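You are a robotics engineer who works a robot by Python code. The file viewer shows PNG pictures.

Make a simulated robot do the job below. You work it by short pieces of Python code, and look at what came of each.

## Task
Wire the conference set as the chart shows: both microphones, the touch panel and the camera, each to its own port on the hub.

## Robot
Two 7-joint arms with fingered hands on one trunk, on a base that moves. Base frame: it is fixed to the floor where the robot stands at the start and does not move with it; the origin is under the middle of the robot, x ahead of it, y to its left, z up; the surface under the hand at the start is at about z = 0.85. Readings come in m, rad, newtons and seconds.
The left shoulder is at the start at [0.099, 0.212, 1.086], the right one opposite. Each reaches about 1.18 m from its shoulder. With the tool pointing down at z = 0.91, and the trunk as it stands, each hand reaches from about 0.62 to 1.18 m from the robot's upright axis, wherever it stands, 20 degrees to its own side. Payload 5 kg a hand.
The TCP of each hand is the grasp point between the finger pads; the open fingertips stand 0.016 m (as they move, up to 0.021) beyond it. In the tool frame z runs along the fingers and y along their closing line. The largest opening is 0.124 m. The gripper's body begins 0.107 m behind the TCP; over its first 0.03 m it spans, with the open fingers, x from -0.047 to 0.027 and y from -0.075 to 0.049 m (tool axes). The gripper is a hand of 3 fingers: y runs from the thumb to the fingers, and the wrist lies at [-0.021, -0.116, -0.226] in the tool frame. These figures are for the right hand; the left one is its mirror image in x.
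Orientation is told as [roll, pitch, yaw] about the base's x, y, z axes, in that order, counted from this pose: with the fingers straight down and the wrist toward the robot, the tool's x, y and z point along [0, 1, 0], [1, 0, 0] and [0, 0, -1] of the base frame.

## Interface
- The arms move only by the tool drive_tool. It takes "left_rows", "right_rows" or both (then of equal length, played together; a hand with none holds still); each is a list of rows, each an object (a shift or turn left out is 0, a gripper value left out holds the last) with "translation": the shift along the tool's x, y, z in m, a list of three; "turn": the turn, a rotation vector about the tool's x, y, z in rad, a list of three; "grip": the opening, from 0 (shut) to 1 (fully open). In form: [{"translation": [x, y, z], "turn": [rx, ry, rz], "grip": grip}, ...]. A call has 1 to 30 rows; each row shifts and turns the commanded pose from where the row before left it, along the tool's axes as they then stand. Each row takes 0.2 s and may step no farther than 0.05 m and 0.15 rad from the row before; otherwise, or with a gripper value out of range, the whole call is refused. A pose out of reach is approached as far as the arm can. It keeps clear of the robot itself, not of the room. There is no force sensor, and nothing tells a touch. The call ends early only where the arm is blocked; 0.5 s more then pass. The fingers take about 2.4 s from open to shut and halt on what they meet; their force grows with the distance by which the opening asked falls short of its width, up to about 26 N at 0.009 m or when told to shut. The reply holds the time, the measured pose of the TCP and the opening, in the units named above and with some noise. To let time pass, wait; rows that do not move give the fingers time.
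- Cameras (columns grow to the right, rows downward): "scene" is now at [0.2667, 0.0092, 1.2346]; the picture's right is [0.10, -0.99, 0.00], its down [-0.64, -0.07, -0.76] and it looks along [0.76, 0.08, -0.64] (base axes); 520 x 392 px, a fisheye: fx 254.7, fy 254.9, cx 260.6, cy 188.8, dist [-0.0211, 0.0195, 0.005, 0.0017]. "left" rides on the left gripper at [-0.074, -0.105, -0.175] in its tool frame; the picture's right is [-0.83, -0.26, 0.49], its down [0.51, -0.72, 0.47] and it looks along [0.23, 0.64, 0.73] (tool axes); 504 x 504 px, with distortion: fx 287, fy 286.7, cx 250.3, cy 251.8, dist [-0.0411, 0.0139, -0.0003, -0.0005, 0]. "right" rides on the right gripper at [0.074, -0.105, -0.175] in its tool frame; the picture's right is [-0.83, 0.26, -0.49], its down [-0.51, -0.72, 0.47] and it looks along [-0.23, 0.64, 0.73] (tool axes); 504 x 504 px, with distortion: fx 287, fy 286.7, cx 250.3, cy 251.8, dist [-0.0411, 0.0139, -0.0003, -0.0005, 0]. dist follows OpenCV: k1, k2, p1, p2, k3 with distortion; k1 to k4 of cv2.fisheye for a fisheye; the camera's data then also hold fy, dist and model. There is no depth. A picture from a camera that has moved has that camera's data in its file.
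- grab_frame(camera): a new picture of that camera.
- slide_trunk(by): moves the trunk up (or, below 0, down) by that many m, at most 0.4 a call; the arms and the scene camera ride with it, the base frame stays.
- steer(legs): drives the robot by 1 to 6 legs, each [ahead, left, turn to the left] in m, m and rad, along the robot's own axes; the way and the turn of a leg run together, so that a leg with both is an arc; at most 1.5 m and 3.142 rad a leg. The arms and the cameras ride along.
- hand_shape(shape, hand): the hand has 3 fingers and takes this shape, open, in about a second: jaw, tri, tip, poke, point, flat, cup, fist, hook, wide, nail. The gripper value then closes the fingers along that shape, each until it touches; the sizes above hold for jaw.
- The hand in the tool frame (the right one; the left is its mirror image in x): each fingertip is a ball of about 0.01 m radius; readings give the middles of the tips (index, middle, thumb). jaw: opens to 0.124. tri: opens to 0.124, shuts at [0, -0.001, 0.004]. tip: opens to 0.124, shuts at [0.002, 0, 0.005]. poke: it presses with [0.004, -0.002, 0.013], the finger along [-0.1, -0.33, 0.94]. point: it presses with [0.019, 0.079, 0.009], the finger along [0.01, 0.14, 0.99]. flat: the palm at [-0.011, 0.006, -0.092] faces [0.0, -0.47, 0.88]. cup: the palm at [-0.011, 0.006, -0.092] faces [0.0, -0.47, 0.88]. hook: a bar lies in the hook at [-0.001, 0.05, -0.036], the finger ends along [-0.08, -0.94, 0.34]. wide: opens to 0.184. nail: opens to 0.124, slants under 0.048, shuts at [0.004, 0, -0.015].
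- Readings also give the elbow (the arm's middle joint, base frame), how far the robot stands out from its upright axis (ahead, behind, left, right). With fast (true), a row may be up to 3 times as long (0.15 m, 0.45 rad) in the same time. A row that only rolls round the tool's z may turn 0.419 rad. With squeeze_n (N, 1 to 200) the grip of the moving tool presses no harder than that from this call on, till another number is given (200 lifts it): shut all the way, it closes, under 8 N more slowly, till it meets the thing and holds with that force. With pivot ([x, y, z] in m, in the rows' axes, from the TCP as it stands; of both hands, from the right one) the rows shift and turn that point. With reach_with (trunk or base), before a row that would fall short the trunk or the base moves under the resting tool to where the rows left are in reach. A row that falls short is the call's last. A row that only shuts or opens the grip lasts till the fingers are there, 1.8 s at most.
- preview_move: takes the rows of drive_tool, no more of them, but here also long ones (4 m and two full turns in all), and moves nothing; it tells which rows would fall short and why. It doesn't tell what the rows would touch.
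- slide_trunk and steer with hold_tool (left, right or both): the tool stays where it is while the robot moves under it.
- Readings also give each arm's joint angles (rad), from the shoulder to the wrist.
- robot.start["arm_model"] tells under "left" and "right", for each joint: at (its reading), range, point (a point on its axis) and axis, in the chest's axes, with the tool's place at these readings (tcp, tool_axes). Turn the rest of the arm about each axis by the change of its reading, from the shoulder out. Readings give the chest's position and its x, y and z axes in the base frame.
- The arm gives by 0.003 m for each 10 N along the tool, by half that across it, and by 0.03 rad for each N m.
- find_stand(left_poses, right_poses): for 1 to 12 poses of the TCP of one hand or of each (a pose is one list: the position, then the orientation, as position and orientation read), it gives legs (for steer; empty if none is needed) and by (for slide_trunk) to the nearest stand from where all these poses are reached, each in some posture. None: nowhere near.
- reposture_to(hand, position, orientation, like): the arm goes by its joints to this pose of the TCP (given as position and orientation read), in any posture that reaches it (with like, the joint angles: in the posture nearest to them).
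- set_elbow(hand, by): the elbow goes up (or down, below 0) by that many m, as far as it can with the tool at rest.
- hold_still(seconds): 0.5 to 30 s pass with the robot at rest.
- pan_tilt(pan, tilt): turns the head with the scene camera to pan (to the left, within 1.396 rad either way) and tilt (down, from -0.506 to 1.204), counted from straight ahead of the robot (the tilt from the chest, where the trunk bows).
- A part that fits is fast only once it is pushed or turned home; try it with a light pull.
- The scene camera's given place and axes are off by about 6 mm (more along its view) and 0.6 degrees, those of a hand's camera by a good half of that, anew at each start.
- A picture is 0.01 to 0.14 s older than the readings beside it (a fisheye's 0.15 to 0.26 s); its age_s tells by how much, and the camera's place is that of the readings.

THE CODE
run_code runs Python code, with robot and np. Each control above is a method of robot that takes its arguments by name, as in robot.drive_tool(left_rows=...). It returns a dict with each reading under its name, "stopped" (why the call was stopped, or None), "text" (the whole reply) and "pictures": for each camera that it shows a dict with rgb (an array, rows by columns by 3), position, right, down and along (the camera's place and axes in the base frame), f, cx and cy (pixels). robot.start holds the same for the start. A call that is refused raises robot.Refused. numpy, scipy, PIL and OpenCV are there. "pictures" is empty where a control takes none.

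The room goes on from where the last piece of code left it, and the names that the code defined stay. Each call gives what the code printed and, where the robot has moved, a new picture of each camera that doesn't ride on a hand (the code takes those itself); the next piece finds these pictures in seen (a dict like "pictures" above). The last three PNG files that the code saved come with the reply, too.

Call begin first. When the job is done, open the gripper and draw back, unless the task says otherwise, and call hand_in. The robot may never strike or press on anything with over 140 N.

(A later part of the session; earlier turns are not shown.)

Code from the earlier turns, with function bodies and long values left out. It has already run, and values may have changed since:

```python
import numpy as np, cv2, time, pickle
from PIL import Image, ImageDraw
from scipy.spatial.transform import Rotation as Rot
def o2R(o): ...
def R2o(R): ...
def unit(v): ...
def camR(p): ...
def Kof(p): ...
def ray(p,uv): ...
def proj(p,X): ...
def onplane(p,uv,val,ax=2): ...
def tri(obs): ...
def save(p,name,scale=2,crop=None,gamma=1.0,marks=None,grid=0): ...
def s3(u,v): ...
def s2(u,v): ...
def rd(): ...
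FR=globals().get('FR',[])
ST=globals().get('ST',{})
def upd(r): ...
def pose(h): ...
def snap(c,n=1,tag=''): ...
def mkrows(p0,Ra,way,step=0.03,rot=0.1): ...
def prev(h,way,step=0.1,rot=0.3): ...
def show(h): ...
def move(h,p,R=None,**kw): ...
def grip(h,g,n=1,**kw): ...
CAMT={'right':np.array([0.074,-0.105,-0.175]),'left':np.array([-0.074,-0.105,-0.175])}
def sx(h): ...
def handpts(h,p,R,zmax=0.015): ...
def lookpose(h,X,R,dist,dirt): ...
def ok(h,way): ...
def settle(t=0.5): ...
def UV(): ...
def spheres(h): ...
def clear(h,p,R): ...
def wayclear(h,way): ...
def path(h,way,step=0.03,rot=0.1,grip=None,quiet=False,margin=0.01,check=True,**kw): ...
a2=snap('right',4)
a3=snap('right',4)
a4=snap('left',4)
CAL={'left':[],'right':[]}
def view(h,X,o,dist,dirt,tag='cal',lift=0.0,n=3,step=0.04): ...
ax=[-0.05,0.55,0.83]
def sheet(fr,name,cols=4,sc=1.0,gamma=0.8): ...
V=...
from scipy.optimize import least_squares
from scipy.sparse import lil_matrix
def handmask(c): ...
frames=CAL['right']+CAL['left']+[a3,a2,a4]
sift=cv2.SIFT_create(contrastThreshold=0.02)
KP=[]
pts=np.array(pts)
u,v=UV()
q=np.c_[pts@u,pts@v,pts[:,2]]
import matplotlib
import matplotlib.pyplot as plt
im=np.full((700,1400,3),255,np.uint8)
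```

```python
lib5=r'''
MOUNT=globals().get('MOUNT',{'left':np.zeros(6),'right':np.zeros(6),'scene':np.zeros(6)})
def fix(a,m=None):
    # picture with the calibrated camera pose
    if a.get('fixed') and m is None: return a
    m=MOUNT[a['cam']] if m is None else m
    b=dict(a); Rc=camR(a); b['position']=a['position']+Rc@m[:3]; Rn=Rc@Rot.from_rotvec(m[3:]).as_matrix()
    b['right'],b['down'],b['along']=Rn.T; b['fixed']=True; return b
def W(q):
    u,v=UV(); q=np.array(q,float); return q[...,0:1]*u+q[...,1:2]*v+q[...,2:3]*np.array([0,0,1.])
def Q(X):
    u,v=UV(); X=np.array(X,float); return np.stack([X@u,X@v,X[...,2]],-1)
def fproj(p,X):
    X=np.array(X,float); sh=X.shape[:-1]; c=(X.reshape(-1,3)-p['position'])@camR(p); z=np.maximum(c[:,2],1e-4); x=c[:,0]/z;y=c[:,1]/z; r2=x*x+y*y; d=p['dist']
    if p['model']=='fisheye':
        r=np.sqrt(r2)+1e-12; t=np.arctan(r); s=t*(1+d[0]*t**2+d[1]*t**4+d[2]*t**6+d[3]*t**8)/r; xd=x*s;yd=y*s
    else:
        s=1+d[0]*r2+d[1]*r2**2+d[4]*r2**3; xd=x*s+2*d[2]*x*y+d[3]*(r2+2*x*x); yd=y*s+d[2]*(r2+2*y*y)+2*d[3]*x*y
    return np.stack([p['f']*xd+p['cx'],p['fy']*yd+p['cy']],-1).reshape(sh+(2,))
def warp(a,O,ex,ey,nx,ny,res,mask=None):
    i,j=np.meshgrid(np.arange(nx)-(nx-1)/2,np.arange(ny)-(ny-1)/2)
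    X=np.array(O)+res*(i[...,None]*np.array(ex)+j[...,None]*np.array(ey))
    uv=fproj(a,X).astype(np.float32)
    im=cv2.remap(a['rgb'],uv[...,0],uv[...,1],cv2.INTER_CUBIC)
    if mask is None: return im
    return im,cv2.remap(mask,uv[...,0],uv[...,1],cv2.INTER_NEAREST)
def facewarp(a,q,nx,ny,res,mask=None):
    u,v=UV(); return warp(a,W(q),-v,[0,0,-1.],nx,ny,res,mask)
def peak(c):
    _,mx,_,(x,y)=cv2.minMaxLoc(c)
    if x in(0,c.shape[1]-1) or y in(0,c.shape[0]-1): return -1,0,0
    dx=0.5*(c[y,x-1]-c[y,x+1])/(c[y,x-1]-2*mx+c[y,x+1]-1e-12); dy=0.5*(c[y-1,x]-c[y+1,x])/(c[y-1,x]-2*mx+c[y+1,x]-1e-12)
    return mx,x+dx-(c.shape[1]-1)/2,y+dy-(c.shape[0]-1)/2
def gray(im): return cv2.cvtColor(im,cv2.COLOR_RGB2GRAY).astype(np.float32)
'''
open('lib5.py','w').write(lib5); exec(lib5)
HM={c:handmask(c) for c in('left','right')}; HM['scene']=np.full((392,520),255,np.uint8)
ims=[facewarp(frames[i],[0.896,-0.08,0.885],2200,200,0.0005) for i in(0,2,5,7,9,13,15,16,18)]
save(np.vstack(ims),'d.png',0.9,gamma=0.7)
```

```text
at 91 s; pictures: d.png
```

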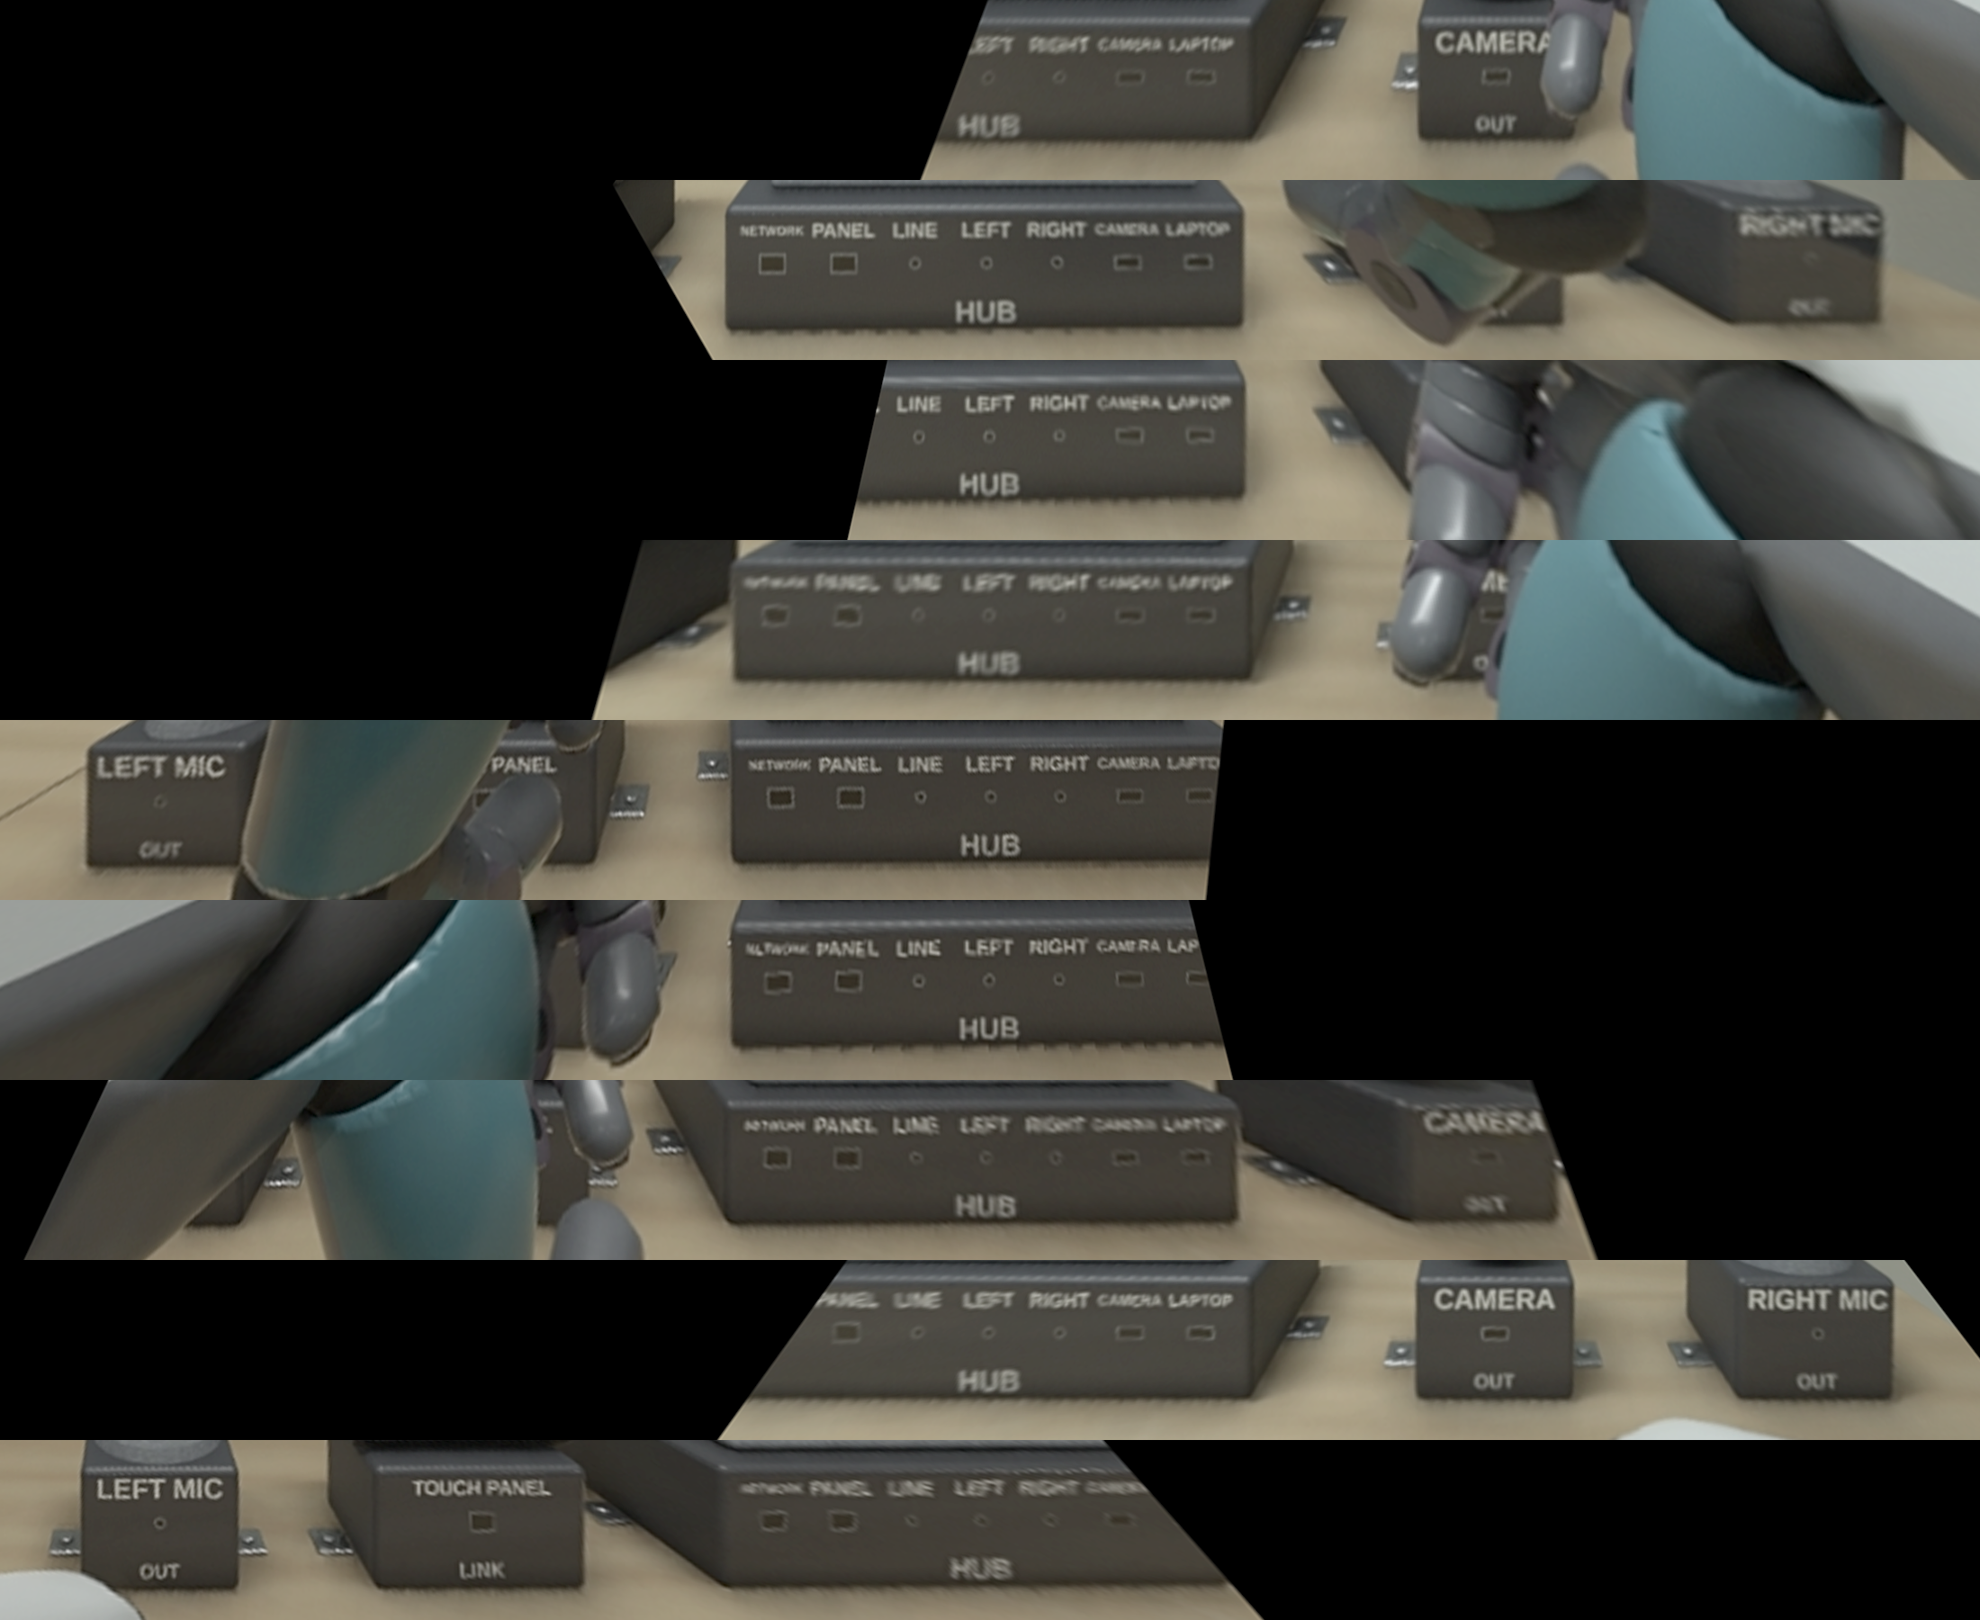

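```python
PORTV=dict(network=0.039,panel=-0.0006,line=-0.04,left=-0.079,right=-0.1183,camera=-0.157,laptop=-0.196,dcam=-0.3606,rmic=-0.540,dpanel=0.202,lmic=0.381)
PATCH=[]
for n,vv in PORTV.items():
    PATCH.append((n+'_t',[0.896,vv,0.902],(72,56)))
for vv in(-0.079,-0.3606,-0.54,0.202,0.381): PATCH.append(('b%.2f'%vv,[0.896,vv,0.866],(72,28)))
for vv in np.arange(-0.24,0.13,0.04):
    for zz in np.arange(0.95,1.17,0.04): PATCH.append(('c',[1.085,vv,zz],(80,80)))
def track(frames,PATCH,M=24,res=0.0005,thr=0.8):
    u,v=UV(); obs=[];X0=[];names=[]
    fx=[fix(a) for a in frames]
    for n,qq,(w,h) in PATCH:
        X=W(qq); c=[]
        for i,a in enumerate(fx):
            d=X-a['position']; 
            if unit(d)@a['along']<0.5: continue
            im,m=facewarp(a,qq,w+2*M,h+2*M,res,HM[a['cam']])
            if m[M-6:-M+6,M-6:-M+6].min()==0: continue
            c.append((unit(d)@u/np.linalg.norm(d)*(1 if a['cam']!='scene' else 0.1),i,gray(im)))
        if len(c)<2: continue
        c.sort(key=lambda t:-t[0]); T=c[0][2][M:-M,M:-M]
        gx=cv2.Sobel(T,-1,1,0);gy=cv2.Sobel(T,-1,0,1)
        ev=np.linalg.eigvalsh([[np.mean(gx*gx),np.mean(gx*gy)],[np.mean(gx*gy),np.mean(gy*gy)]])
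        if ev[0]<150: continue
        o=[]
        for s,i,g in c:
            mx,dx,dy=peak(cv2.matchTemplate(g,T,cv2.TM_CCOEFF_NORMED))
            if mx>thr: o.append((i,fproj(fx[i],X-v*dx*res-np.array([0,0,dy*res]))))
        if len(o)>=2:
            for i,uv in o: obs.append((len(X0),i,uv))
            X0.append(X);names.append(n)
    return obs,np.array(X0),names
def ba(frames,obs,X0,cams=('left','right'),perframe=False):
    nP=len(X0); pi=np.array([o[0] for o in obs]); fi=np.array([o[1] for o in obs]); uv=np.array([o[2] for o in obs]); nc=len(cams)
    def res(x):
        X=x[6*nc:].reshape(-1,3); out=np.zeros((len(obs),2))
        for i,a in enumerate(frames):
            k=fi==i
            if k.any():
                j=cams.index(a['cam']); out[k]=fproj(fix(a,x[6*j:6*j+6]),X[pi[k]])-uv[k]
        return np.r_[out.ravel(),x[:6*nc]/np.tile([.02]*3+[.04]*3,nc)]
    S=lil_matrix((2*len(obs)+6*nc,6*nc+3*nP),dtype=int); S[:,:6*nc]=1
    for k in range(len(obs)): S[2*k:2*k+2,6*nc+3*pi[k]:6*nc+3*pi[k]+3]=1
    from scipy.optimize._numdiff import approx_derivative, group_columns
    g=group_columns(S)
    jac=lambda x: approx_derivative(res,x,method='2-point',abs_step=1e-6,sparsity=(S,g)).toarray()
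    r=least_squares(res,np.r_[np.concatenate([MOUNT[c] for c in cams]),X0.ravel()],jac=jac,loss='soft_l1',f_scale=0.3,x_scale=0.001,max_nfev=40)
    e=r.fun[:2*len(obs)].reshape(-1,2)
    print('median err',np.median(np.linalg.norm(e,axis=1)),'n',len(obs))
    for i in range(len(frames)):
        if (fi==i).any(): print(frames[i]['id'],frames[i]['cam'],(fi==i).sum(),np.round(np.median(e[fi==i],0),2),np.round(np.median(np.linalg.norm(e[fi==i],axis=1)),2),end=' | ')
    print()
    return {c:r.x[6*j:6*j+6] for j,c in enumerate(cams)},r.x[6*nc:].reshape(-1,3)
t0=time.time()
obs,X0,names=track(frames,PATCH); m,Xs=ba(frames,obs,X0); print(m,time.time()-t0); MOUNT.update(m)
obs,X0,names=track(frames,PATCH); m,Xs=ba(frames,obs,X0); print(m); MOUNT.update(m)
for n,X in zip(names,Xs):
    if n!='c': print(n,Q(X))
C=Q(Xs[[n=='c' for n in names]]); print(np.linalg.lstsq(np.c_[np.ones(len(C)),C[:,1],C[:,2]-1.05],C[:,0],rcond=None))
```

```text
median err 0.4378444078655777 n 610
17 right 24 [-0.21 -0.12] 0.26 | 18 right 32 [-0.95 -0.05] 0.96 | 19 right 34 [0.52 0.09] 0.61 | 20 right 38 [ 0.13 -0.07] 0.23 | 21 right 39 [-0.11  0.02] 0.19 | 22 right 20 [0.25 0.11] 0.29 | 23 right 25 [-0.16 -0.63] 0.65 | 24 right 58 [0.12 0.15] 0.26 | 25 left 38 [-0.25  0.04] 0.32 | 26 left 41 [-0.72  0.28] 0.85 | 27 left 31 [ 0.29 -0.26] 0.42 | 28 left 33 [ 0.07 -0.42] 0.45 | 29 left 42 [0.04 0.2 ] 0.24 | 30 left 41 [-0.36 -0.06] 0.4 | 31 left 37 [ 0.39 -0.93] 1.03 | 32 left 54 [0.24 0.4 ] 0.46 | 15 right 10 [0.75 0.28] 0.81 | 14 right 4 [-0.1  -0.57] 0.64 | 16 left 9 [ 0.56 -0.46] 0.64 | 
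{'left': array([ 0.0037,  0.0013, -0.0006,  0.0024, -0.0022,  0.0022]), 'right': array([-0.0001, -0.0002,  0.0025, -0.0084,  0.001 , -0.0004])} 9.15345811843872
median err 0.42761769199912975 n 628
17 right 24 [-0.21 -0.12] 0.27 | 18 right 31 [-0.96 -0.04] 0.97 | 19 right 35 [0.52 0.07] 0.59 | 20 right 41 [ 0.14 -0.08] 0.22 | 21 right 42 [-0.11  0.04] 0.2 | 22 right 22 [0.24 0.11] 0.28 | 23 right 27 [-0.15 -0.63] 0.69 | 24 right 58 [0.12 0.16] 0.25 | 25 left 41 [-0.24  0.04] 0.28 | 26 left 43 [-0.73  0.26] 0.83 | 27 left 34 [ 0.3  -0.23] 0.42 | 28 left 33 [ 0.05 -0.4 ] 0.44 | 29 left 39 [0.06 0.23] 0.24 | 30 left 43 [-0.33 -0.07] 0.4 | 31 left 38 [ 0.4  -0.96] 1.04 | 32 left 54 [0.26 0.42] 0.49 | 15 right 10 [0.76 0.23] 0.8 | 14 right 4 [-0.08 -0.54] 0.61 | 16 left 9 [ 0.59 -0.48] 0.69 | 
{'left': array([ 0.0039,  0.0013, -0.0004,  0.0025, -0.0023,  0.002 ]), 'right': array([-0.0001, -0.0002,  0.0026, -0.0083,  0.0009, -0.0004])}
network_t [0.895  0.0386 0.9026]
panel_t [ 0.8953 -0.0008  0.9022]
line_t [ 0.8954 -0.0409  0.9034]
left_t [ 0.8957 -0.0796  0.9033]
right_t [ 0.896  -0.1187  0.903 ]
camera_t [ 0.8961 -0.1574  0.9031]
laptop_t [ 0.8961 -0.195   0.9013]
dcam_t [ 0.8972 -0.3613  0.9013]
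rmic_t [ 0.8968 -0.5396  0.9017]
dpanel_t [0.8949 0.2015 0.9027]
lmic_t [0.8932 0.381  0.9036]
b-0.08 [ 0.8956 -0.0797  0.8676]
b-0.36 [ 0.897  -0.362   0.8655]
b-0.54 [ 0.8968 -0.5395  0.8655]
b0.20 [0.8948 0.2033 0.8669]
b0.38 [0.896  0.3808 0.8653]
(array([ 1.0838, -0.0061, -0.0111]), array([0.0002]), np.int32(3), array([7.0793, 0.8338, 0.4594]))
at 91 s; pictures: none, as the robot has not moved
```

```python
from scipy.optimize._numdiff import approx_derivative, group_columns
def ba2(frames,obs,X0,sp=0.0007,sr=0.002,spx=0.12):
    nP=len(X0); pi=np.array([o[0] for o in obs]); fi=np.array([o[1] for o in obs]); uv=np.array([o[2] for o in obs]); nf=len(frames); cams=['left','right']
    def res(x):
        X=x[12+6*nf:].reshape(-1,3); out=np.zeros((len(obs),2))
        for i,a in enumerate(frames):
            k=fi==i; j=cams.index(a['cam'])
            if k.any(): out[k]=fproj(fix(a,x[6*j:6*j+6]+x[12+6*i:18+6*i]),X[pi[k]])-uv[k]
        return np.r_[out.ravel()/spx,x[:12]/np.tile([.004]*3+[.008]*3,2),x[12:12+6*nf]/np.tile([sp]*3+[sr]*3,nf)]
    n0=12+6*nf
    S=lil_matrix((2*len(obs)+n0,n0+3*nP),dtype=int); S[:,:12]=1
    for k in range(len(obs)): S[2*k:2*k+2,n0+3*pi[k]:n0+3*pi[k]+3]=1; S[2*k:2*k+2,12+6*fi[k]:18+6*fi[k]]=1
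    for k in range(n0): S[2*len(obs)+k,k]=1
    g=group_columns(S)
    jac=lambda x: approx_derivative(res,x,method='2-point',abs_step=1e-6,sparsity=(S,g)).toarray()
    r=least_squares(res,np.r_[MOUNT['left'],MOUNT['right'],np.zeros(6*nf),X0.ravel()],jac=jac,loss='soft_l1',f_scale=2,x_scale=0.001,max_nfev=30)
    e=r.fun[:2*len(obs)].reshape(-1,2)*spx
    print('median err',np.median(np.linalg.norm(e,axis=1)))
    return r.x[:12].reshape(2,6),r.x[12:n0].reshape(-1,6),r.x[n0:].reshape(-1,3)
m,df,Xs=ba2(frames,obs,X0); print(m*1e3)
for a,d in zip(frames,df):
    Rc=camR(a); print(a['id'],a['cam'],np.round(Rc@d[:3]*1e3,2),np.round(Rc@d[3:]*1e3,1))
for n,X in zip(names,Xs):
    if n!='c': print(n,Q(X))
C=Q(Xs[[n=='c' for n in names]]); print(np.linalg.lstsq(np.c_[np.ones(len(C)),C[:,1],C[:,2]-1.05],C[:,0],rcond=None))
```

```text
median err 0.04015005432952198
[[ 3.5985  2.9786 -0.1453  7.1491 -2.4433  2.504 ]
 [-0.448   0.081   2.8392 -6.3663  2.3395  0.0414]]
17 right [ 0.22  0.38 -0.08] [-0.1 -0.3  0.8]
18 right [-0.38  0.62 -0.13] [-0.5  1.   0.9]
19 right [ 0.86 -0.41  0.01] [-0.5 -0.6 -0.8]
20 right [-0.19 -0.56 -0.36] [ 1.5 -0.  -1.1]
21 right [ 0.05  0.52 -0.56] [ 0.  -0.8 -0.6]
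22 right [-0.48 -0.34  0.51] [-0.2  0.8  0.5]
23 right [0.26 0.22 0.3 ] [ 0.7 -0.5  0.2]
24 right [-0.36 -0.66  0.25] [-1.1  0.9  0.7]
25 left [ 0.03 -0.03 -0.33] [-0.3  0.2  1.3]
26 left [-0.38  0.75 -0.24] [ 0.1 -1.   1.1]
27 left [ 0.4  -0.18  0.07] [-0.6  0.8 -0.3]
28 left [-0.31 -0.22  0.29] [ 0.5 -0.5 -0.4]
29 left [-0.2  -0.08 -0.54] [ 0.5 -1.  -0.6]
30 left [0.31 0.26 0.39] [ 0.5  0.4 -0. ]
31 left [ 0.14 -0.69  0.52] [-0.8 -1.6  0. ]
32 left [-0.02 -0.09 -0.38] [-0.5  2.  -0.6]
15 right [ 0.07 -0.06 -0.11] [-1.3  0.4 -1.2]
14 right [0.11 0.23 0.1 ] [ 2.1 -0.2 -0.6]
16 left [-0.07  0.3   0.18] [ 0.2 -0.1 -0.9]
network_t [0.8957 0.0386 0.9025]
panel_t [ 0.8959 -0.0009  0.9023]
line_t [ 0.896  -0.0409  0.9032]
left_t [ 0.8962 -0.0797  0.9032]
right_t [ 0.8963 -0.1188  0.9031]
camera_t [ 0.8964 -0.1574  0.9031]
laptop_t [ 0.8964 -0.1954  0.9015]
dcam_t [ 0.8968 -0.3614  0.9017]
rmic_t [ 0.897  -0.5397  0.9025]
dpanel_t [0.8953 0.2014 0.9024]
lmic_t [0.8948 0.3813 0.9032]
b-0.08 [ 0.8962 -0.0797  0.8675]
b-0.36 [ 0.8969 -0.3615  0.8656]
b-0.54 [ 0.897  -0.5396  0.8665]
b0.20 [0.8953 0.2031 0.867 ]
b0.38 [0.8954 0.3769 0.8676]
(array([ 1.0845, -0.0015, -0.0123]), array([0.0002]), np.int32(3), array([7.0794, 0.8344, 0.4592]))
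at 91 s; pictures: none, as the robot has not moved
```

```python
MOUNT['left'],MOUNT['right']=m[0].copy(),m[1].copy()
RF=[fix(a,MOUNT[a['cam']]+d) for a,d in zip(frames,df)]
PSI=0.11
def mosaic(qq,w,h,res,frs=None,top=4):
    u,v=UV(); c=[]
    for a in (frs or RF):
        d=W(qq)-a['position']
        if unit(d)@a['along']<0.5: continue
        im,mk=facewarp(a,qq,w,h,res,HM[a['cam']])
        if mk.min()==0: continue
        c.append((unit(d)@u/np.linalg.norm(d),im.astype(float),a['id']))
    c.sort(key=lambda t:-t[0]); c=c[:top]
    return np.mean([x[1] for x in c],0).astype(np.uint8),[x[2] for x in c]
LM=[]
for k,(n,X) in enumerate(zip(names,Xs)):
    if n=='b0.38': X=W([0.8948,0.381,0.8665])
    fr=[RF[o[1]] for o in obs if o[0]==k]
    w,h=(80,80) if n=='c' else ((72,28) if n[0]=='b' else (72,24))
    qq=Q(X)+([0,0,0.007] if n.endswith('_t') else 0)
    try: T,_=mosaic(qq,w,h,0.0005,fr,top=2)
    except Exception as e: print(n,'fail'); continue
    if T.ndim==3: LM.append((n,qq,gray(T)))
print(len(LM))
faceu=lambda vv: 0.896-0.0017*vv
ims=[];PORT={}
for n,vv in PORTV.items():
    qq=np.array([faceu(vv),vv,0.8915])
    for it in range(2):
        im,ids=mosaic(qq,240,240,0.0001,top=3); g=gray(im)
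        T=g[::-1,::-1][30:-30,30:-30]
        mx,dx,dy=peak(cv2.matchTemplate(g,np.ascontiguousarray(T),cv2.TM_CCOEFF_NORMED))
        qq=qq+[0,-dx/2*1e-4,-dy/2*1e-4]
    PORT[n]=qq; print(n,qq,round(mx,2),ids)
    im,_=mosaic(qq,240,240,0.0001,top=3); im=np.clip(im*2.2,0,255).astype(np.uint8); im[120,::10]=(255,0,0); im[::10,120]=(255,0,0); ims.append(im)
ims.append(np.zeros_like(ims[0]))
save(np.vstack([np.hstack(ims[:6]),np.hstack(ims[6:])]),'d.png',1.3)
```

```text
66
network [0.8959 0.039  0.8915] -1 [27, 19, 26]
panel [ 0.896  -0.0006  0.8915] -1 [27, 19, 26]
line [ 0.8961 -0.04    0.8915] -1 [19, 27, 26]
left [ 0.8961 -0.079   0.8915] -1 [19, 27, 18]
right [ 0.8962 -0.1183  0.8915] -1 [19, 27, 18]
camera [ 0.8963 -0.157   0.8924] 0.18 [19, 18, 27]
laptop [ 0.8963 -0.196   0.8915] -1 [18, 19, 15]
dcam [ 0.8966 -0.3606  0.8915] -1 [15, 21, 20]
rmic [ 0.8969 -0.54    0.8915] -1 [14, 15, 19]
dpanel [0.8957 0.202  0.8915] -1 [29, 25, 16]
lmic [0.8954 0.3808 0.8906] -1 [16, 26, 27]
at 91 s; pictures: d.png
```

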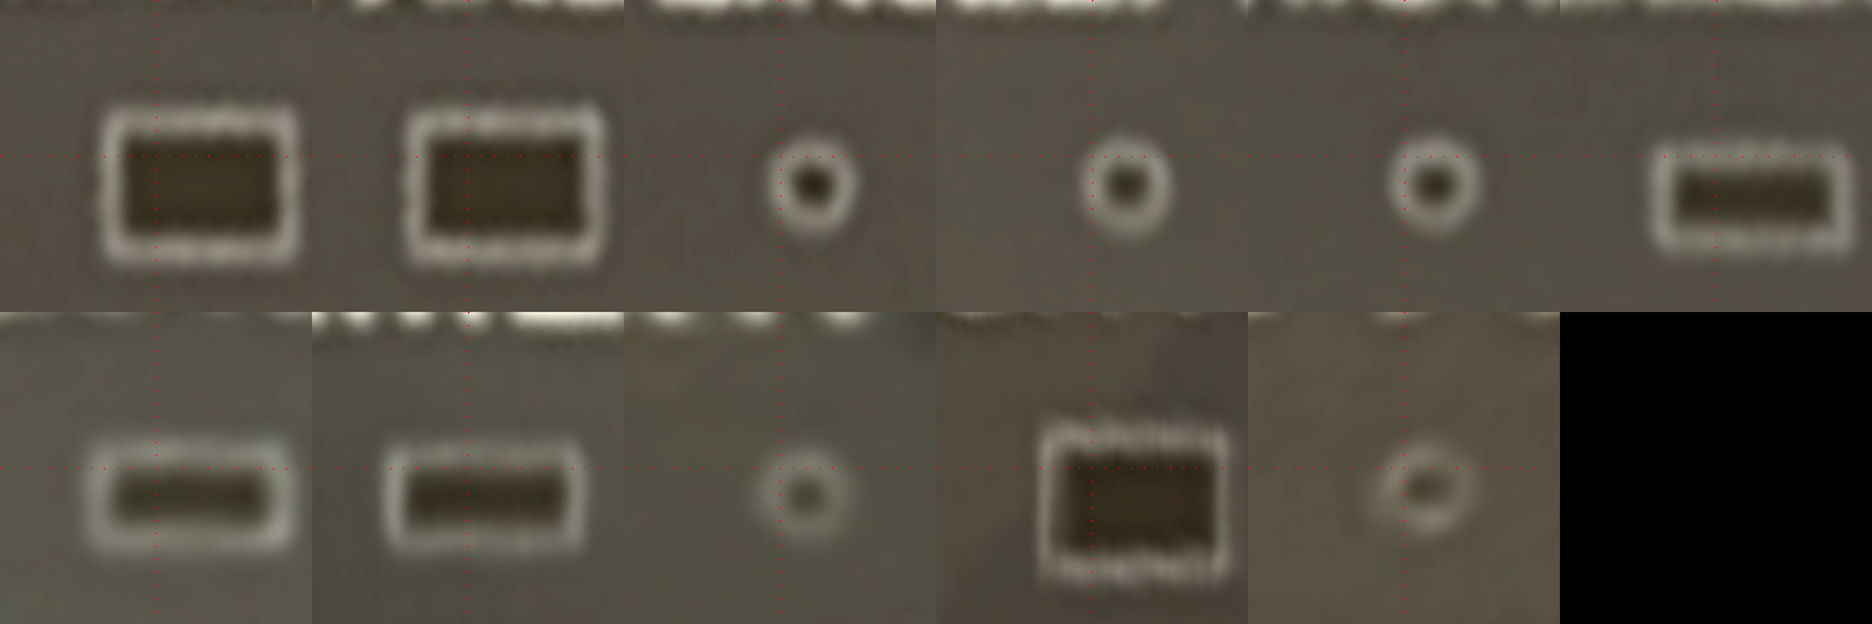

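```python
for n,vv in PORTV.items():
    qq=np.array([faceu(vv),vv-0.002,0.8892])
    for it in range(3):
        im,ids=mosaic(qq,240,180,0.0001,top=3); g=gray(im)
        T=g[::-1,::-1][26:-26,30:-30]
        mx,dx,dy=peak(cv2.matchTemplate(g,np.ascontiguousarray(T),cv2.TM_CCOEFF_NORMED))
        qq=qq+[0,-dx/2*1e-4,-dy/2*1e-4]
    PORT[n]=qq; print(n,qq,round(mx,2),ids)
BV=[]
for o,d,dt in [([-0.45,-0.35,0.0],0.2,[0.35,0.3,0.85]),([-0.45,0.45,0.0],0.2,[0.3,0.4,0.85]),([-0.4,0.0,0.7],0.2,[0.35,0.3,0.85])]:
    R=o2R(o); p=lookpose('left',[0.58,0.28,0.855],R,d,dt)
    while clear('left',p,R)[0]<0.03: d+=0.01; p=lookpose('left',[0.58,0.28,0.855],R,d,dt)
    a=view('left',[0.58,0.28,0.855],o,d,dt,'blue',lift=0.03,n=4)
    if a is not None: BV.append(a)
def crops(frs,X,half,sc,name,gamma=0.85,cols=3,grid=20):
    ims=[]
    for a in frs:
        uv=np.round(fproj(fix(a),X)); ims.append(np.array(save(a,None,sc,crop=(uv[0]-half,uv[1]-half,uv[0]+half,uv[1]+half),gamma=gamma,grid=grid)))
    while len(ims)%cols: ims.append(np.zeros_like(ims[0]))
    Image.fromarray(np.vstack([np.hstack(ims[i:i+cols]) for i in range(0,len(ims),cols)])).save(name)
crops(BV,np.array([0.58,0.28,0.855]),55,6,'a.png')
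```

```text
network [0.8959 0.0356 0.8892] 0.99 [27, 19, 26]
panel [ 0.896  -0.0035  0.8891] 0.98 [27, 19, 26]
line [ 0.8961 -0.0425  0.8892] 0.98 [19, 27, 26]
left [ 0.8961 -0.0817  0.8892] 0.97 [19, 27, 18]
right [ 0.8962 -0.1207  0.8893] 0.95 [19, 18, 27]
camera [ 0.8963 -0.1597  0.8892] 0.97 [19, 18, 27]
laptop [ 0.8963 -0.1987  0.8893] 0.97 [18, 19, 15]
dcam [ 0.8966 -0.3619  0.8892] 0.97 [15, 21, 20]
rmic [ 0.8969 -0.5419  0.8894] 0.9 [14, 15, 19]
dpanel [0.8957 0.1987 0.8888] 0.94 [29, 25, 16]
lmic [0.8954 0.3791 0.889 ] 0.93 [16, 26, 27]
33 [0.5656 0.5184 0.884 ] [-0.75, 1.176, 1.281, 2.1, 1.948, -0.496, -0.084] [-0.0491, 0.6677, 1.0537]
34 [0.5622 0.4976 0.9031] [-0.81, 1.511, 1.538, 1.887, 1.878, -1.34, 0.478] [0.1046, 0.6885, 1.0858]
skip [-0.4, 0.0, 0.7] [0.4451 0.4491 0.879 ] left hand would fall short: row 4, 5 (row 4: joint 4 at its end (1 is at the shoulder); short by 0.02 m and 0.122 rad; the last pose is in reach with the trunk moved by 0.15 m; with reach_with the rob
at 97 s; pictures: scene, a.png
```

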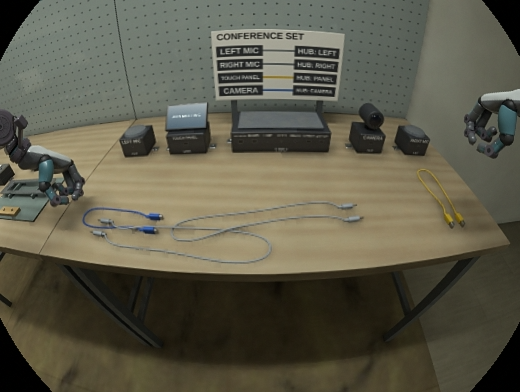

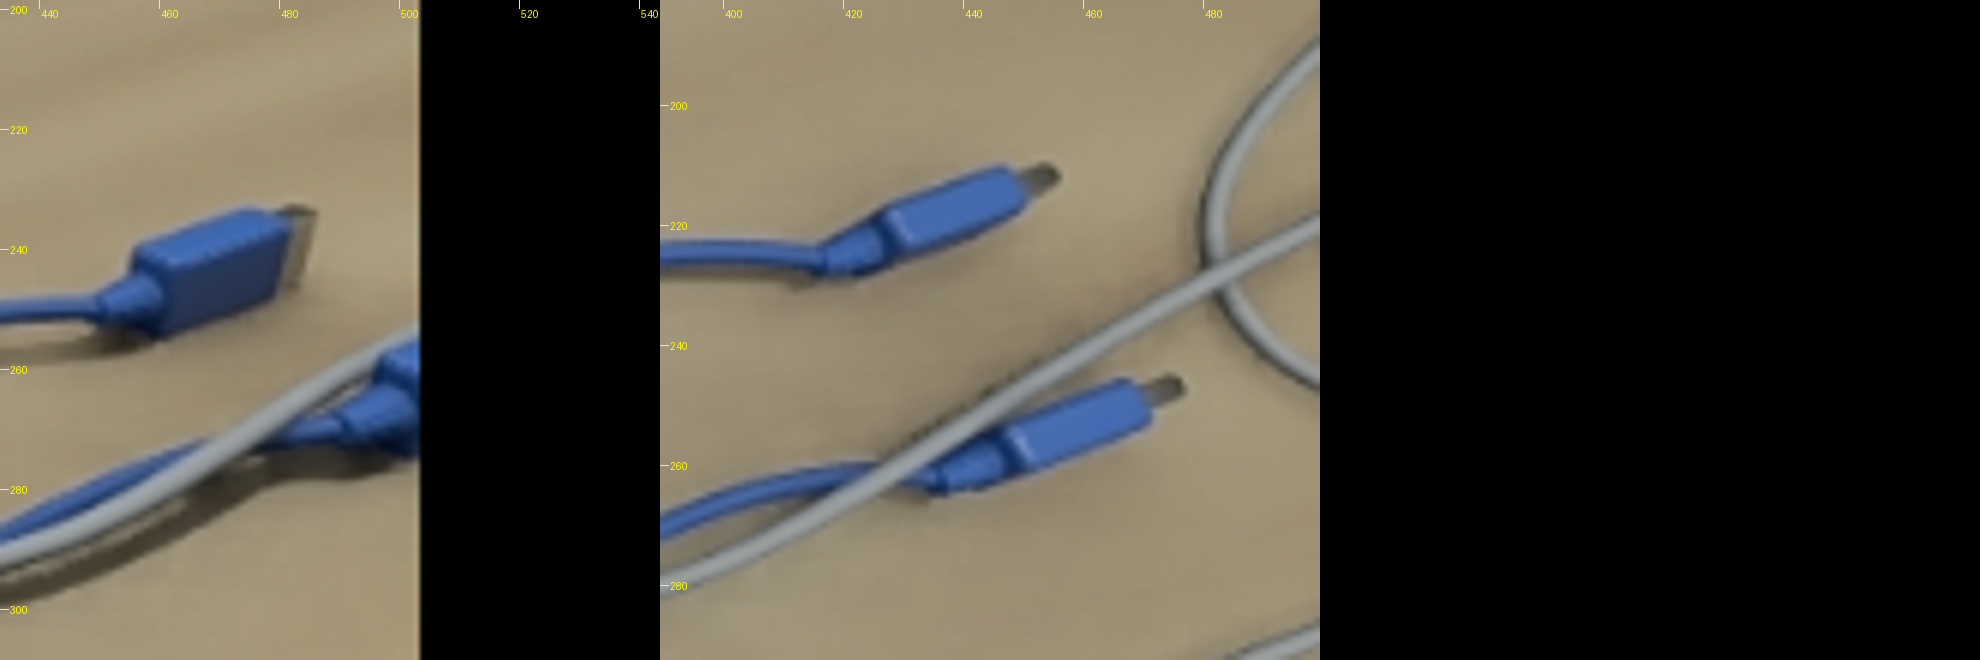

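```python
lib6=r'''
def aim(h,X,viewdir,dist,dirt=(0.15,0.42,0.9),onom=None,spin=0.0):
    # tool pose with which the hand camera sees X along viewdir, at tool direction dirt
    d=unit(np.array(dirt)*[sx(h),1,1]); w=unit(viewdir)
    Rn=o2R(onom if onom is not None else [0.3*sx(h),-0.2,0.11])
    a=Rn@d; ax=np.cross(a,w); ang=np.arctan2(np.linalg.norm(ax),a@w)
    R=Rot.from_rotvec(w*spin).as_matrix()@Rot.from_rotvec(unit(ax)*ang).as_matrix()@Rn
    return np.array(X)-R@(CAMT[h]+dist*d),R
def handgap(pl,Rl,pr,Rr):
    A=[(Rl@c+pl,r) for c,r in spheres('left')];B=[(Rr@c+pr,r) for c,r in spheres('right')]
    return min(np.linalg.norm(a-b)-r-s for a,r in A for b,s in B)
def waygap(h,way):
    o='left' if h=='right' else 'right'; po,Ro=pose(o)
    p,R=pose(h); rows=mkrows(p,R,way,0.015,0.08); g=9
    for r in rows:
        p=p+R@np.array(r['translation']); R=R@Rot.from_rotvec(r['turn']).as_matrix()
        g=min(g,handgap(p,R,po,Ro) if h=='left' else handgap(po,Ro,p,R))
    return g
_path0=globals().get('_path0',path)
def path(h,way,gap=0.015,**kw):
    g=waygap(h,way)
    if g<min(gap,handgap(*pose('left'),*pose('right'))-0.001): raise Exception('hands too close %.3f'%g)
    return _path0(h,way,**kw)
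'''
open('lib6.py','w').write(lib6); exec(lib6)
p,R=pose('left'); move('left',p+[0.05,-0.05,0.12],o2R([-0.3,0,0]))
move('right',[0.76,-0.08,1.05],o2R([0.0,0,0.3])); settle()
pr,Rr_=pose('right')
p,R=aim('left',pr,-Rr_[:,0]+[0,0,-0.1],0.16,dirt=(0.3,0.35,0.88)); print(p,R2o(R),clear('left',p,R),handgap(p,R,pr,Rr_))
print(prev('left',[(p,R)])['text'])
```

```text
left at [0.6129 0.4449 1.0235] err mm [ 1.6 -2.1 -0.6] rot [ 0.     0.004 -0.005] w 0.0127 clear 0.043 ('table', 3)
right at [ 0.7598 -0.0787  1.0498] err mm [-0.2  1.3 -0.2] rot [0.001 0.003 0.005] w 0.0126 clear 0.140 ('camera', 3)
[ 0.8534 -0.0494  0.9557] [-0.9755 -0.3727 -0.1286] (np.float64(0.04147994350615182), 'hub', 3) 0.07331795706565923
every row is in reach
left fingertips at the last pose, as now bent (base frame): [[0.866, -0.04, 0.974], [0.85, 0.007, 0.974], [0.836, -0.033, 0.961]]
at 103 s; pictures: scene
```

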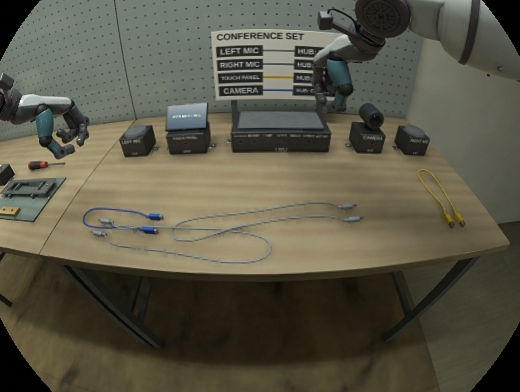

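```python
move('right',[0.72,-0.08,1.11],o2R([0.0,0,0.3])); settle()
pr,Rr_=pose('right')
p,R=aim('left',pr,-Rr_[:,0]+[0,0,-0.1],0.15,dirt=(0.3,0.35,0.88)); print(p,R2o(R),clear('left',p,R),handgap(p,R,pr,Rr_),p+R@[0.021,-0.116,-0.226])
p0,Ra=pose('left')
path('left',[(p+[-0.03,0.2,0.0],R),(p,R)]); settle(); show('left')
ims=[];HS={}
for sh in ['nail','tip','tri','jaw']:
    upd(robot.hand_shape(shape=sh,hand='right')); grip('right',0.09,n=2); settle(0.8)
    a=fix(snap('left',3,sh)); HS[sh]=a; pr,Rr_=pose('right')
    im=warp(a,pr+Rr_@[0,0,-0.03],-Rr_[:,1],Rr_[:,2],600,500,0.00025)
    im=(255*(im/255.)**0.7).astype(np.uint8)
    for k in range(-70,71,10): im[::8,300+4*k]=(255,0,0) if k else (0,255,0)
    for k in range(-60,61,10): im[250+4*k,::8]=(255,0,0) if k!=30 else (0,255,0)
    ims.append(im)
save(np.vstack([np.hstack(ims[:2]),np.hstack(ims[2:])]),'a.png',1.3); save(HS['tip'],'b.png',2)
```

```text
right at [ 0.7201 -0.0782  1.1098] err mm [ 0.1  1.8 -0.2] rot [-0.002  0.    -0.005] w 0.0126 clear 0.175 ('camera', 3)
[ 0.8166 -0.0595  1.0142] [-0.9793 -0.3698 -0.1368] (np.float64(0.10243777976458393), 'hub', 3) 0.06893855796094256 [0.6978 0.158  1.0735]
left at [ 0.8181 -0.0588  1.0134] err mm [ 1.5  0.7 -0.8] rot [0.    0.001 0.001] w 0.0127 clear 0.047 ('panel', 3)
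left p [ 0.8179 -0.0591  1.0135] o [-0.979, -0.369, -0.136] w 0.0127 q [-0.436, 2.494, 0.86, 1.873, 2.332, 0.293, 0.494] elb [0.4602, 0.4781, 1.263] t 109.3
right width 0.0107 tips [[0.0048, 0.0155, -0.0137], [-0.0115, -0.0056, -0.0565], [0.0033, -0.0167, -0.0174]]
right width 0.012 tips [[0.0034, 0.016, 0.0052], [-0.011, -0.005, -0.0573], [0.0002, -0.0168, 0.0039]]
right width 0.01 tips [[0.0114, 0.0146, 0.0061], [-0.0116, 0.0158, 0.0049], [0.0005, -0.0157, 0.0036]]
right width 0.0118 tips [[0.0076, 0.0101, 0.0029], [-0.0152, 0.0129, 0.0045], [0.0016, -0.0097, 0.0017]]
at 127 s; pictures: scene, a.png, b.png
```

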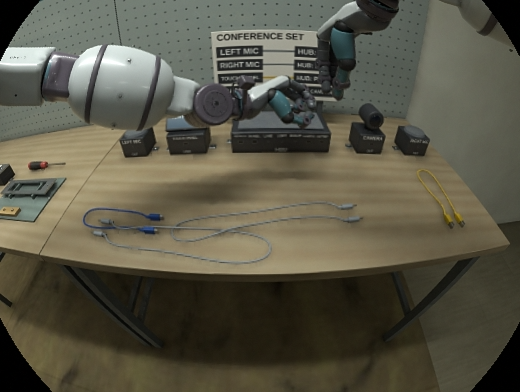

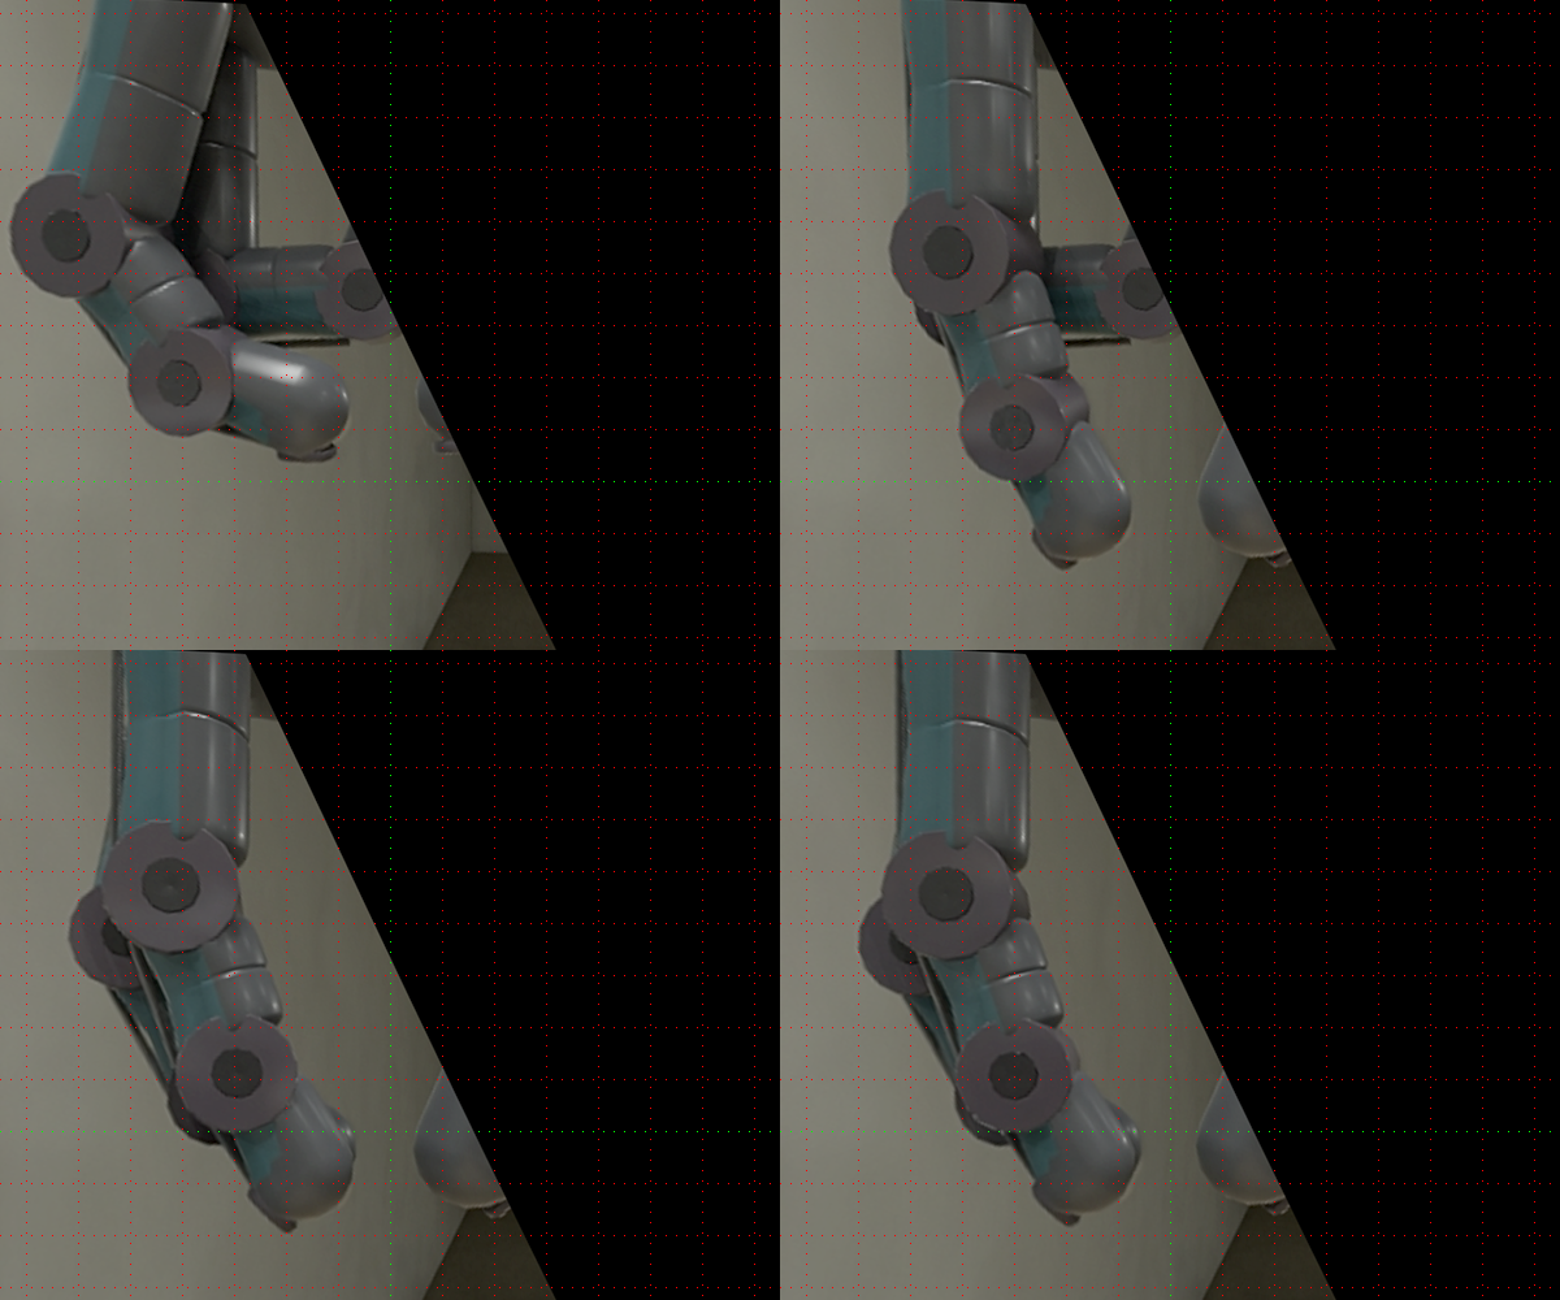

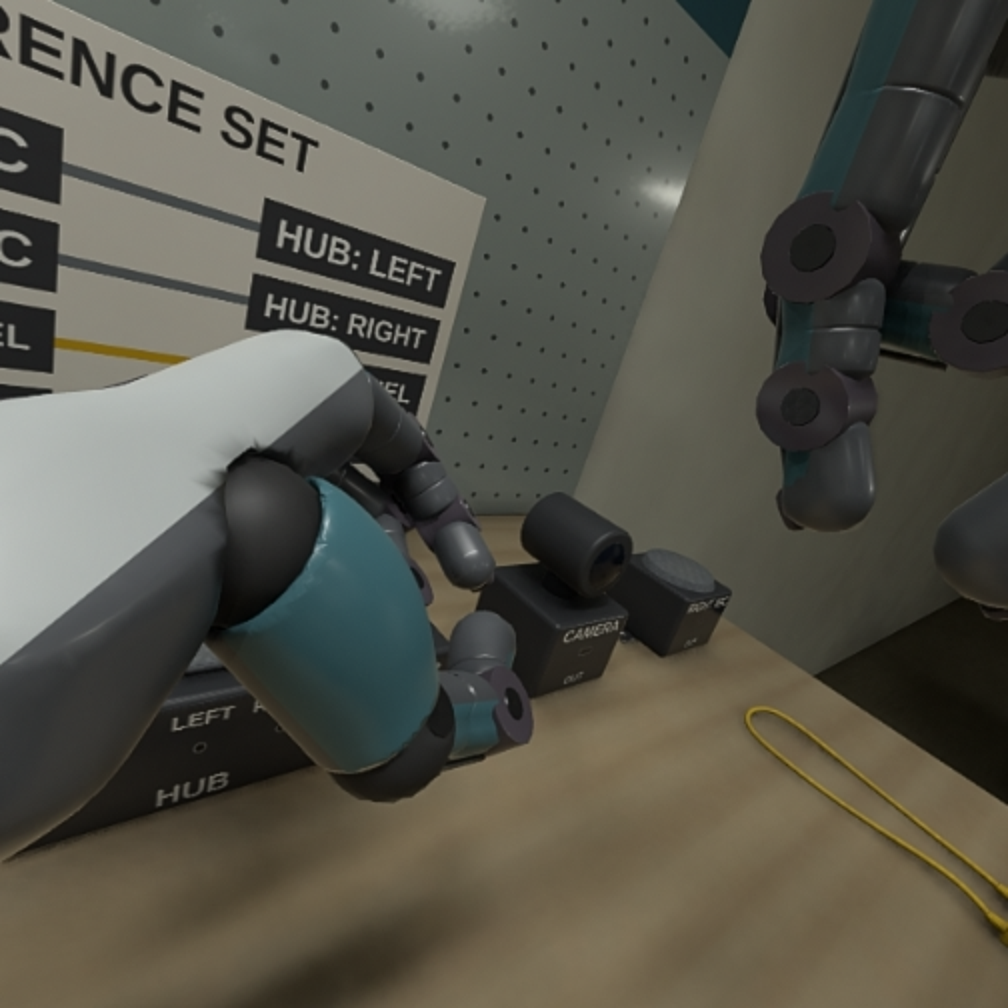

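```python
p,R=pose('left'); path('left',[(p+[-0.05,0.2,0.03],R),([0.66,0.33,1.05],o2R([-0.2,0,0]))])
move('right',[0.66,-0.35,1.06],o2R([0.2,0,0]))
for h in('left','right'): upd(robot.hand_shape(shape='tip',hand=h))
TIPS={}
for g in(0.25,0.09):
    upd(robot.drive_tool(left_rows=[{'grip':g}]*2,right_rows=[{'grip':g}]*2)); settle(0.8)
    T={'left':[],'right':[]}
    for i in range(6):
        settle(0.5)
        for h in T: T[h].append(ST[h+'_fingertips'])
    for h in T: TIPS[h,g]=np.mean(T[h],0); print(h,g,ST[h+'_grip_width'],TIPS[h,g].ravel(),np.std(T[h],0).max())
ims=[]
for vv in(0.379,0.199,-0.03,-0.16,-0.362,-0.542):
    im,ids=mosaic([faceu(vv),vv,0.855],200,200,0.0001,top=2); g=gray(im).mean(1); k=np.argmax(np.diff(g)); print(vv,0.855-(k+.5-99.5)*1e-4,ids)
    ims.append(im)
save(np.hstack(ims),'a.png',1,gamma=0.7)
```

```text
left at [0.6603 0.3304 1.0502] err mm [0.3 0.4 0.2] rot [-0.006  0.001  0.   ] w 0.0127 clear 0.080 ('panel', 3)
right at [ 0.6594 -0.3518  1.0605] err mm [-0.6 -1.8  0.5] rot [-0.001  0.     0.   ] w 0.0117 clear 0.191 ('camera', 3)
left 0.25 0.03 [-0.0017  0.0244  0.0055  0.0128 -0.0037 -0.0573  0.0004 -0.0262  0.0034] 8.673617379884035e-19
right 0.25 0.0272 [ 0.0011  0.0249  0.0059 -0.0138 -0.0039 -0.0575 -0.0003 -0.0282  0.0034] 3.469446951953614e-18
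left 0.09 0.0126 [-0.0029  0.0153  0.0048  0.0128 -0.0037 -0.0573 -0.0005 -0.016   0.0027] 4.336808689942018e-19
right 0.09 0.0129 [ 0.0031  0.0173  0.0056 -0.0116 -0.0039 -0.0574  0.     -0.0161  0.0033] 4.336808689942018e-19
0.379 0.8525 [26, 27]
0.199 0.852 [16, 25]
-0.03 0.8526 [27, 19]
-0.16 0.8528 [19, 18]
-0.362 0.8528 [15, 21]
-0.542 0.8521 [14, 15]
at 148 s; pictures: scene, a.png
```

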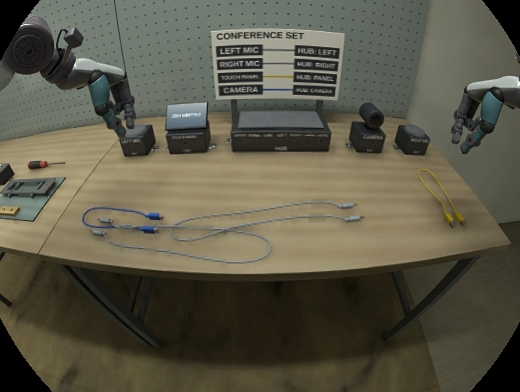

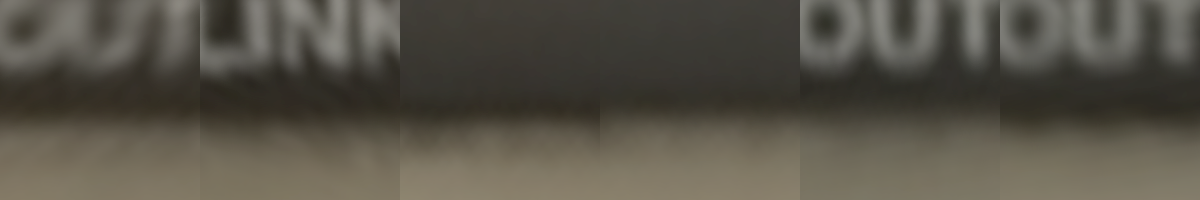

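```python
lib7=r'''
TZ=0.8515
def gridim(im,res,c0,c1,s0=1,s1=1,step=0.01,gamma=0.8,gain=1.0,lines=True):
    # im centre has coords (c0 along columns, c1 along rows); s=+1 if the coordinate grows with the index
    im=Image.fromarray(np.clip(255*gain*(im/255.)**gamma,0,255).astype(np.uint8)); d=ImageDraw.Draw(im); w,h=im.size
    for k in range(int(np.floor((c0-w/2*res)/step)),int(np.ceil((c0+w/2*res)/step))+1):
        x=(w-1)/2+s0*(k*step-c0)/res
        if lines:
            for y in range(0,h,6): d.point((x,y),fill=(255,0,0))
        d.text((x+2,2),'%g'%round(k*step*1e3),fill=(255,255,0))
    for k in range(int(np.floor((c1-h/2*res)/step)),int(np.ceil((c1+h/2*res)/step))+1):
        y=(h-1)/2+s1*(k*step-c1)/res
        if lines:
            for x in range(0,w,6): d.point((x,y),fill=(255,0,0))
        d.text((2,y+1),'%g'%round(k*step*1e3),fill=(255,255,0))
    return np.array(im)
def top(a,c,z,w=600,h=600,res=0.0002,step=0.01,**kw):
    im=warp(fix(a),[c[0],c[1],z],[0,-1,0],[-1,0,0],w,h,res); return gridim(im,res,c[1],c[0],-1,-1,step,**kw)
def out(ims,name='a.png',cols=3):
    ims=list(ims); cols=min(cols,len(ims))
    while len(ims)%cols: ims.append(np.zeros_like(ims[0]))
    Image.fromarray(np.vstack([np.hstack(ims[i:i+cols]) for i in range(0,len(ims),cols)])).save(name)
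'''
open('lib7.py','w').write(lib7); exec(lib7)
out([top(a3,(0.665,-0.15),TZ+0.0055),top(a4,(0.55,0.40),TZ+0.0055),top(BV[1],(0.55,0.40),TZ+0.0055),top(BV[1],(0.58,0.29),TZ+0.016),top(FR[13],(0.645,-0.44),TZ+0.014),top(a2,(0.645,-0.44),TZ+0.014)])
```

```text
at 148 s; pictures: a.png
```

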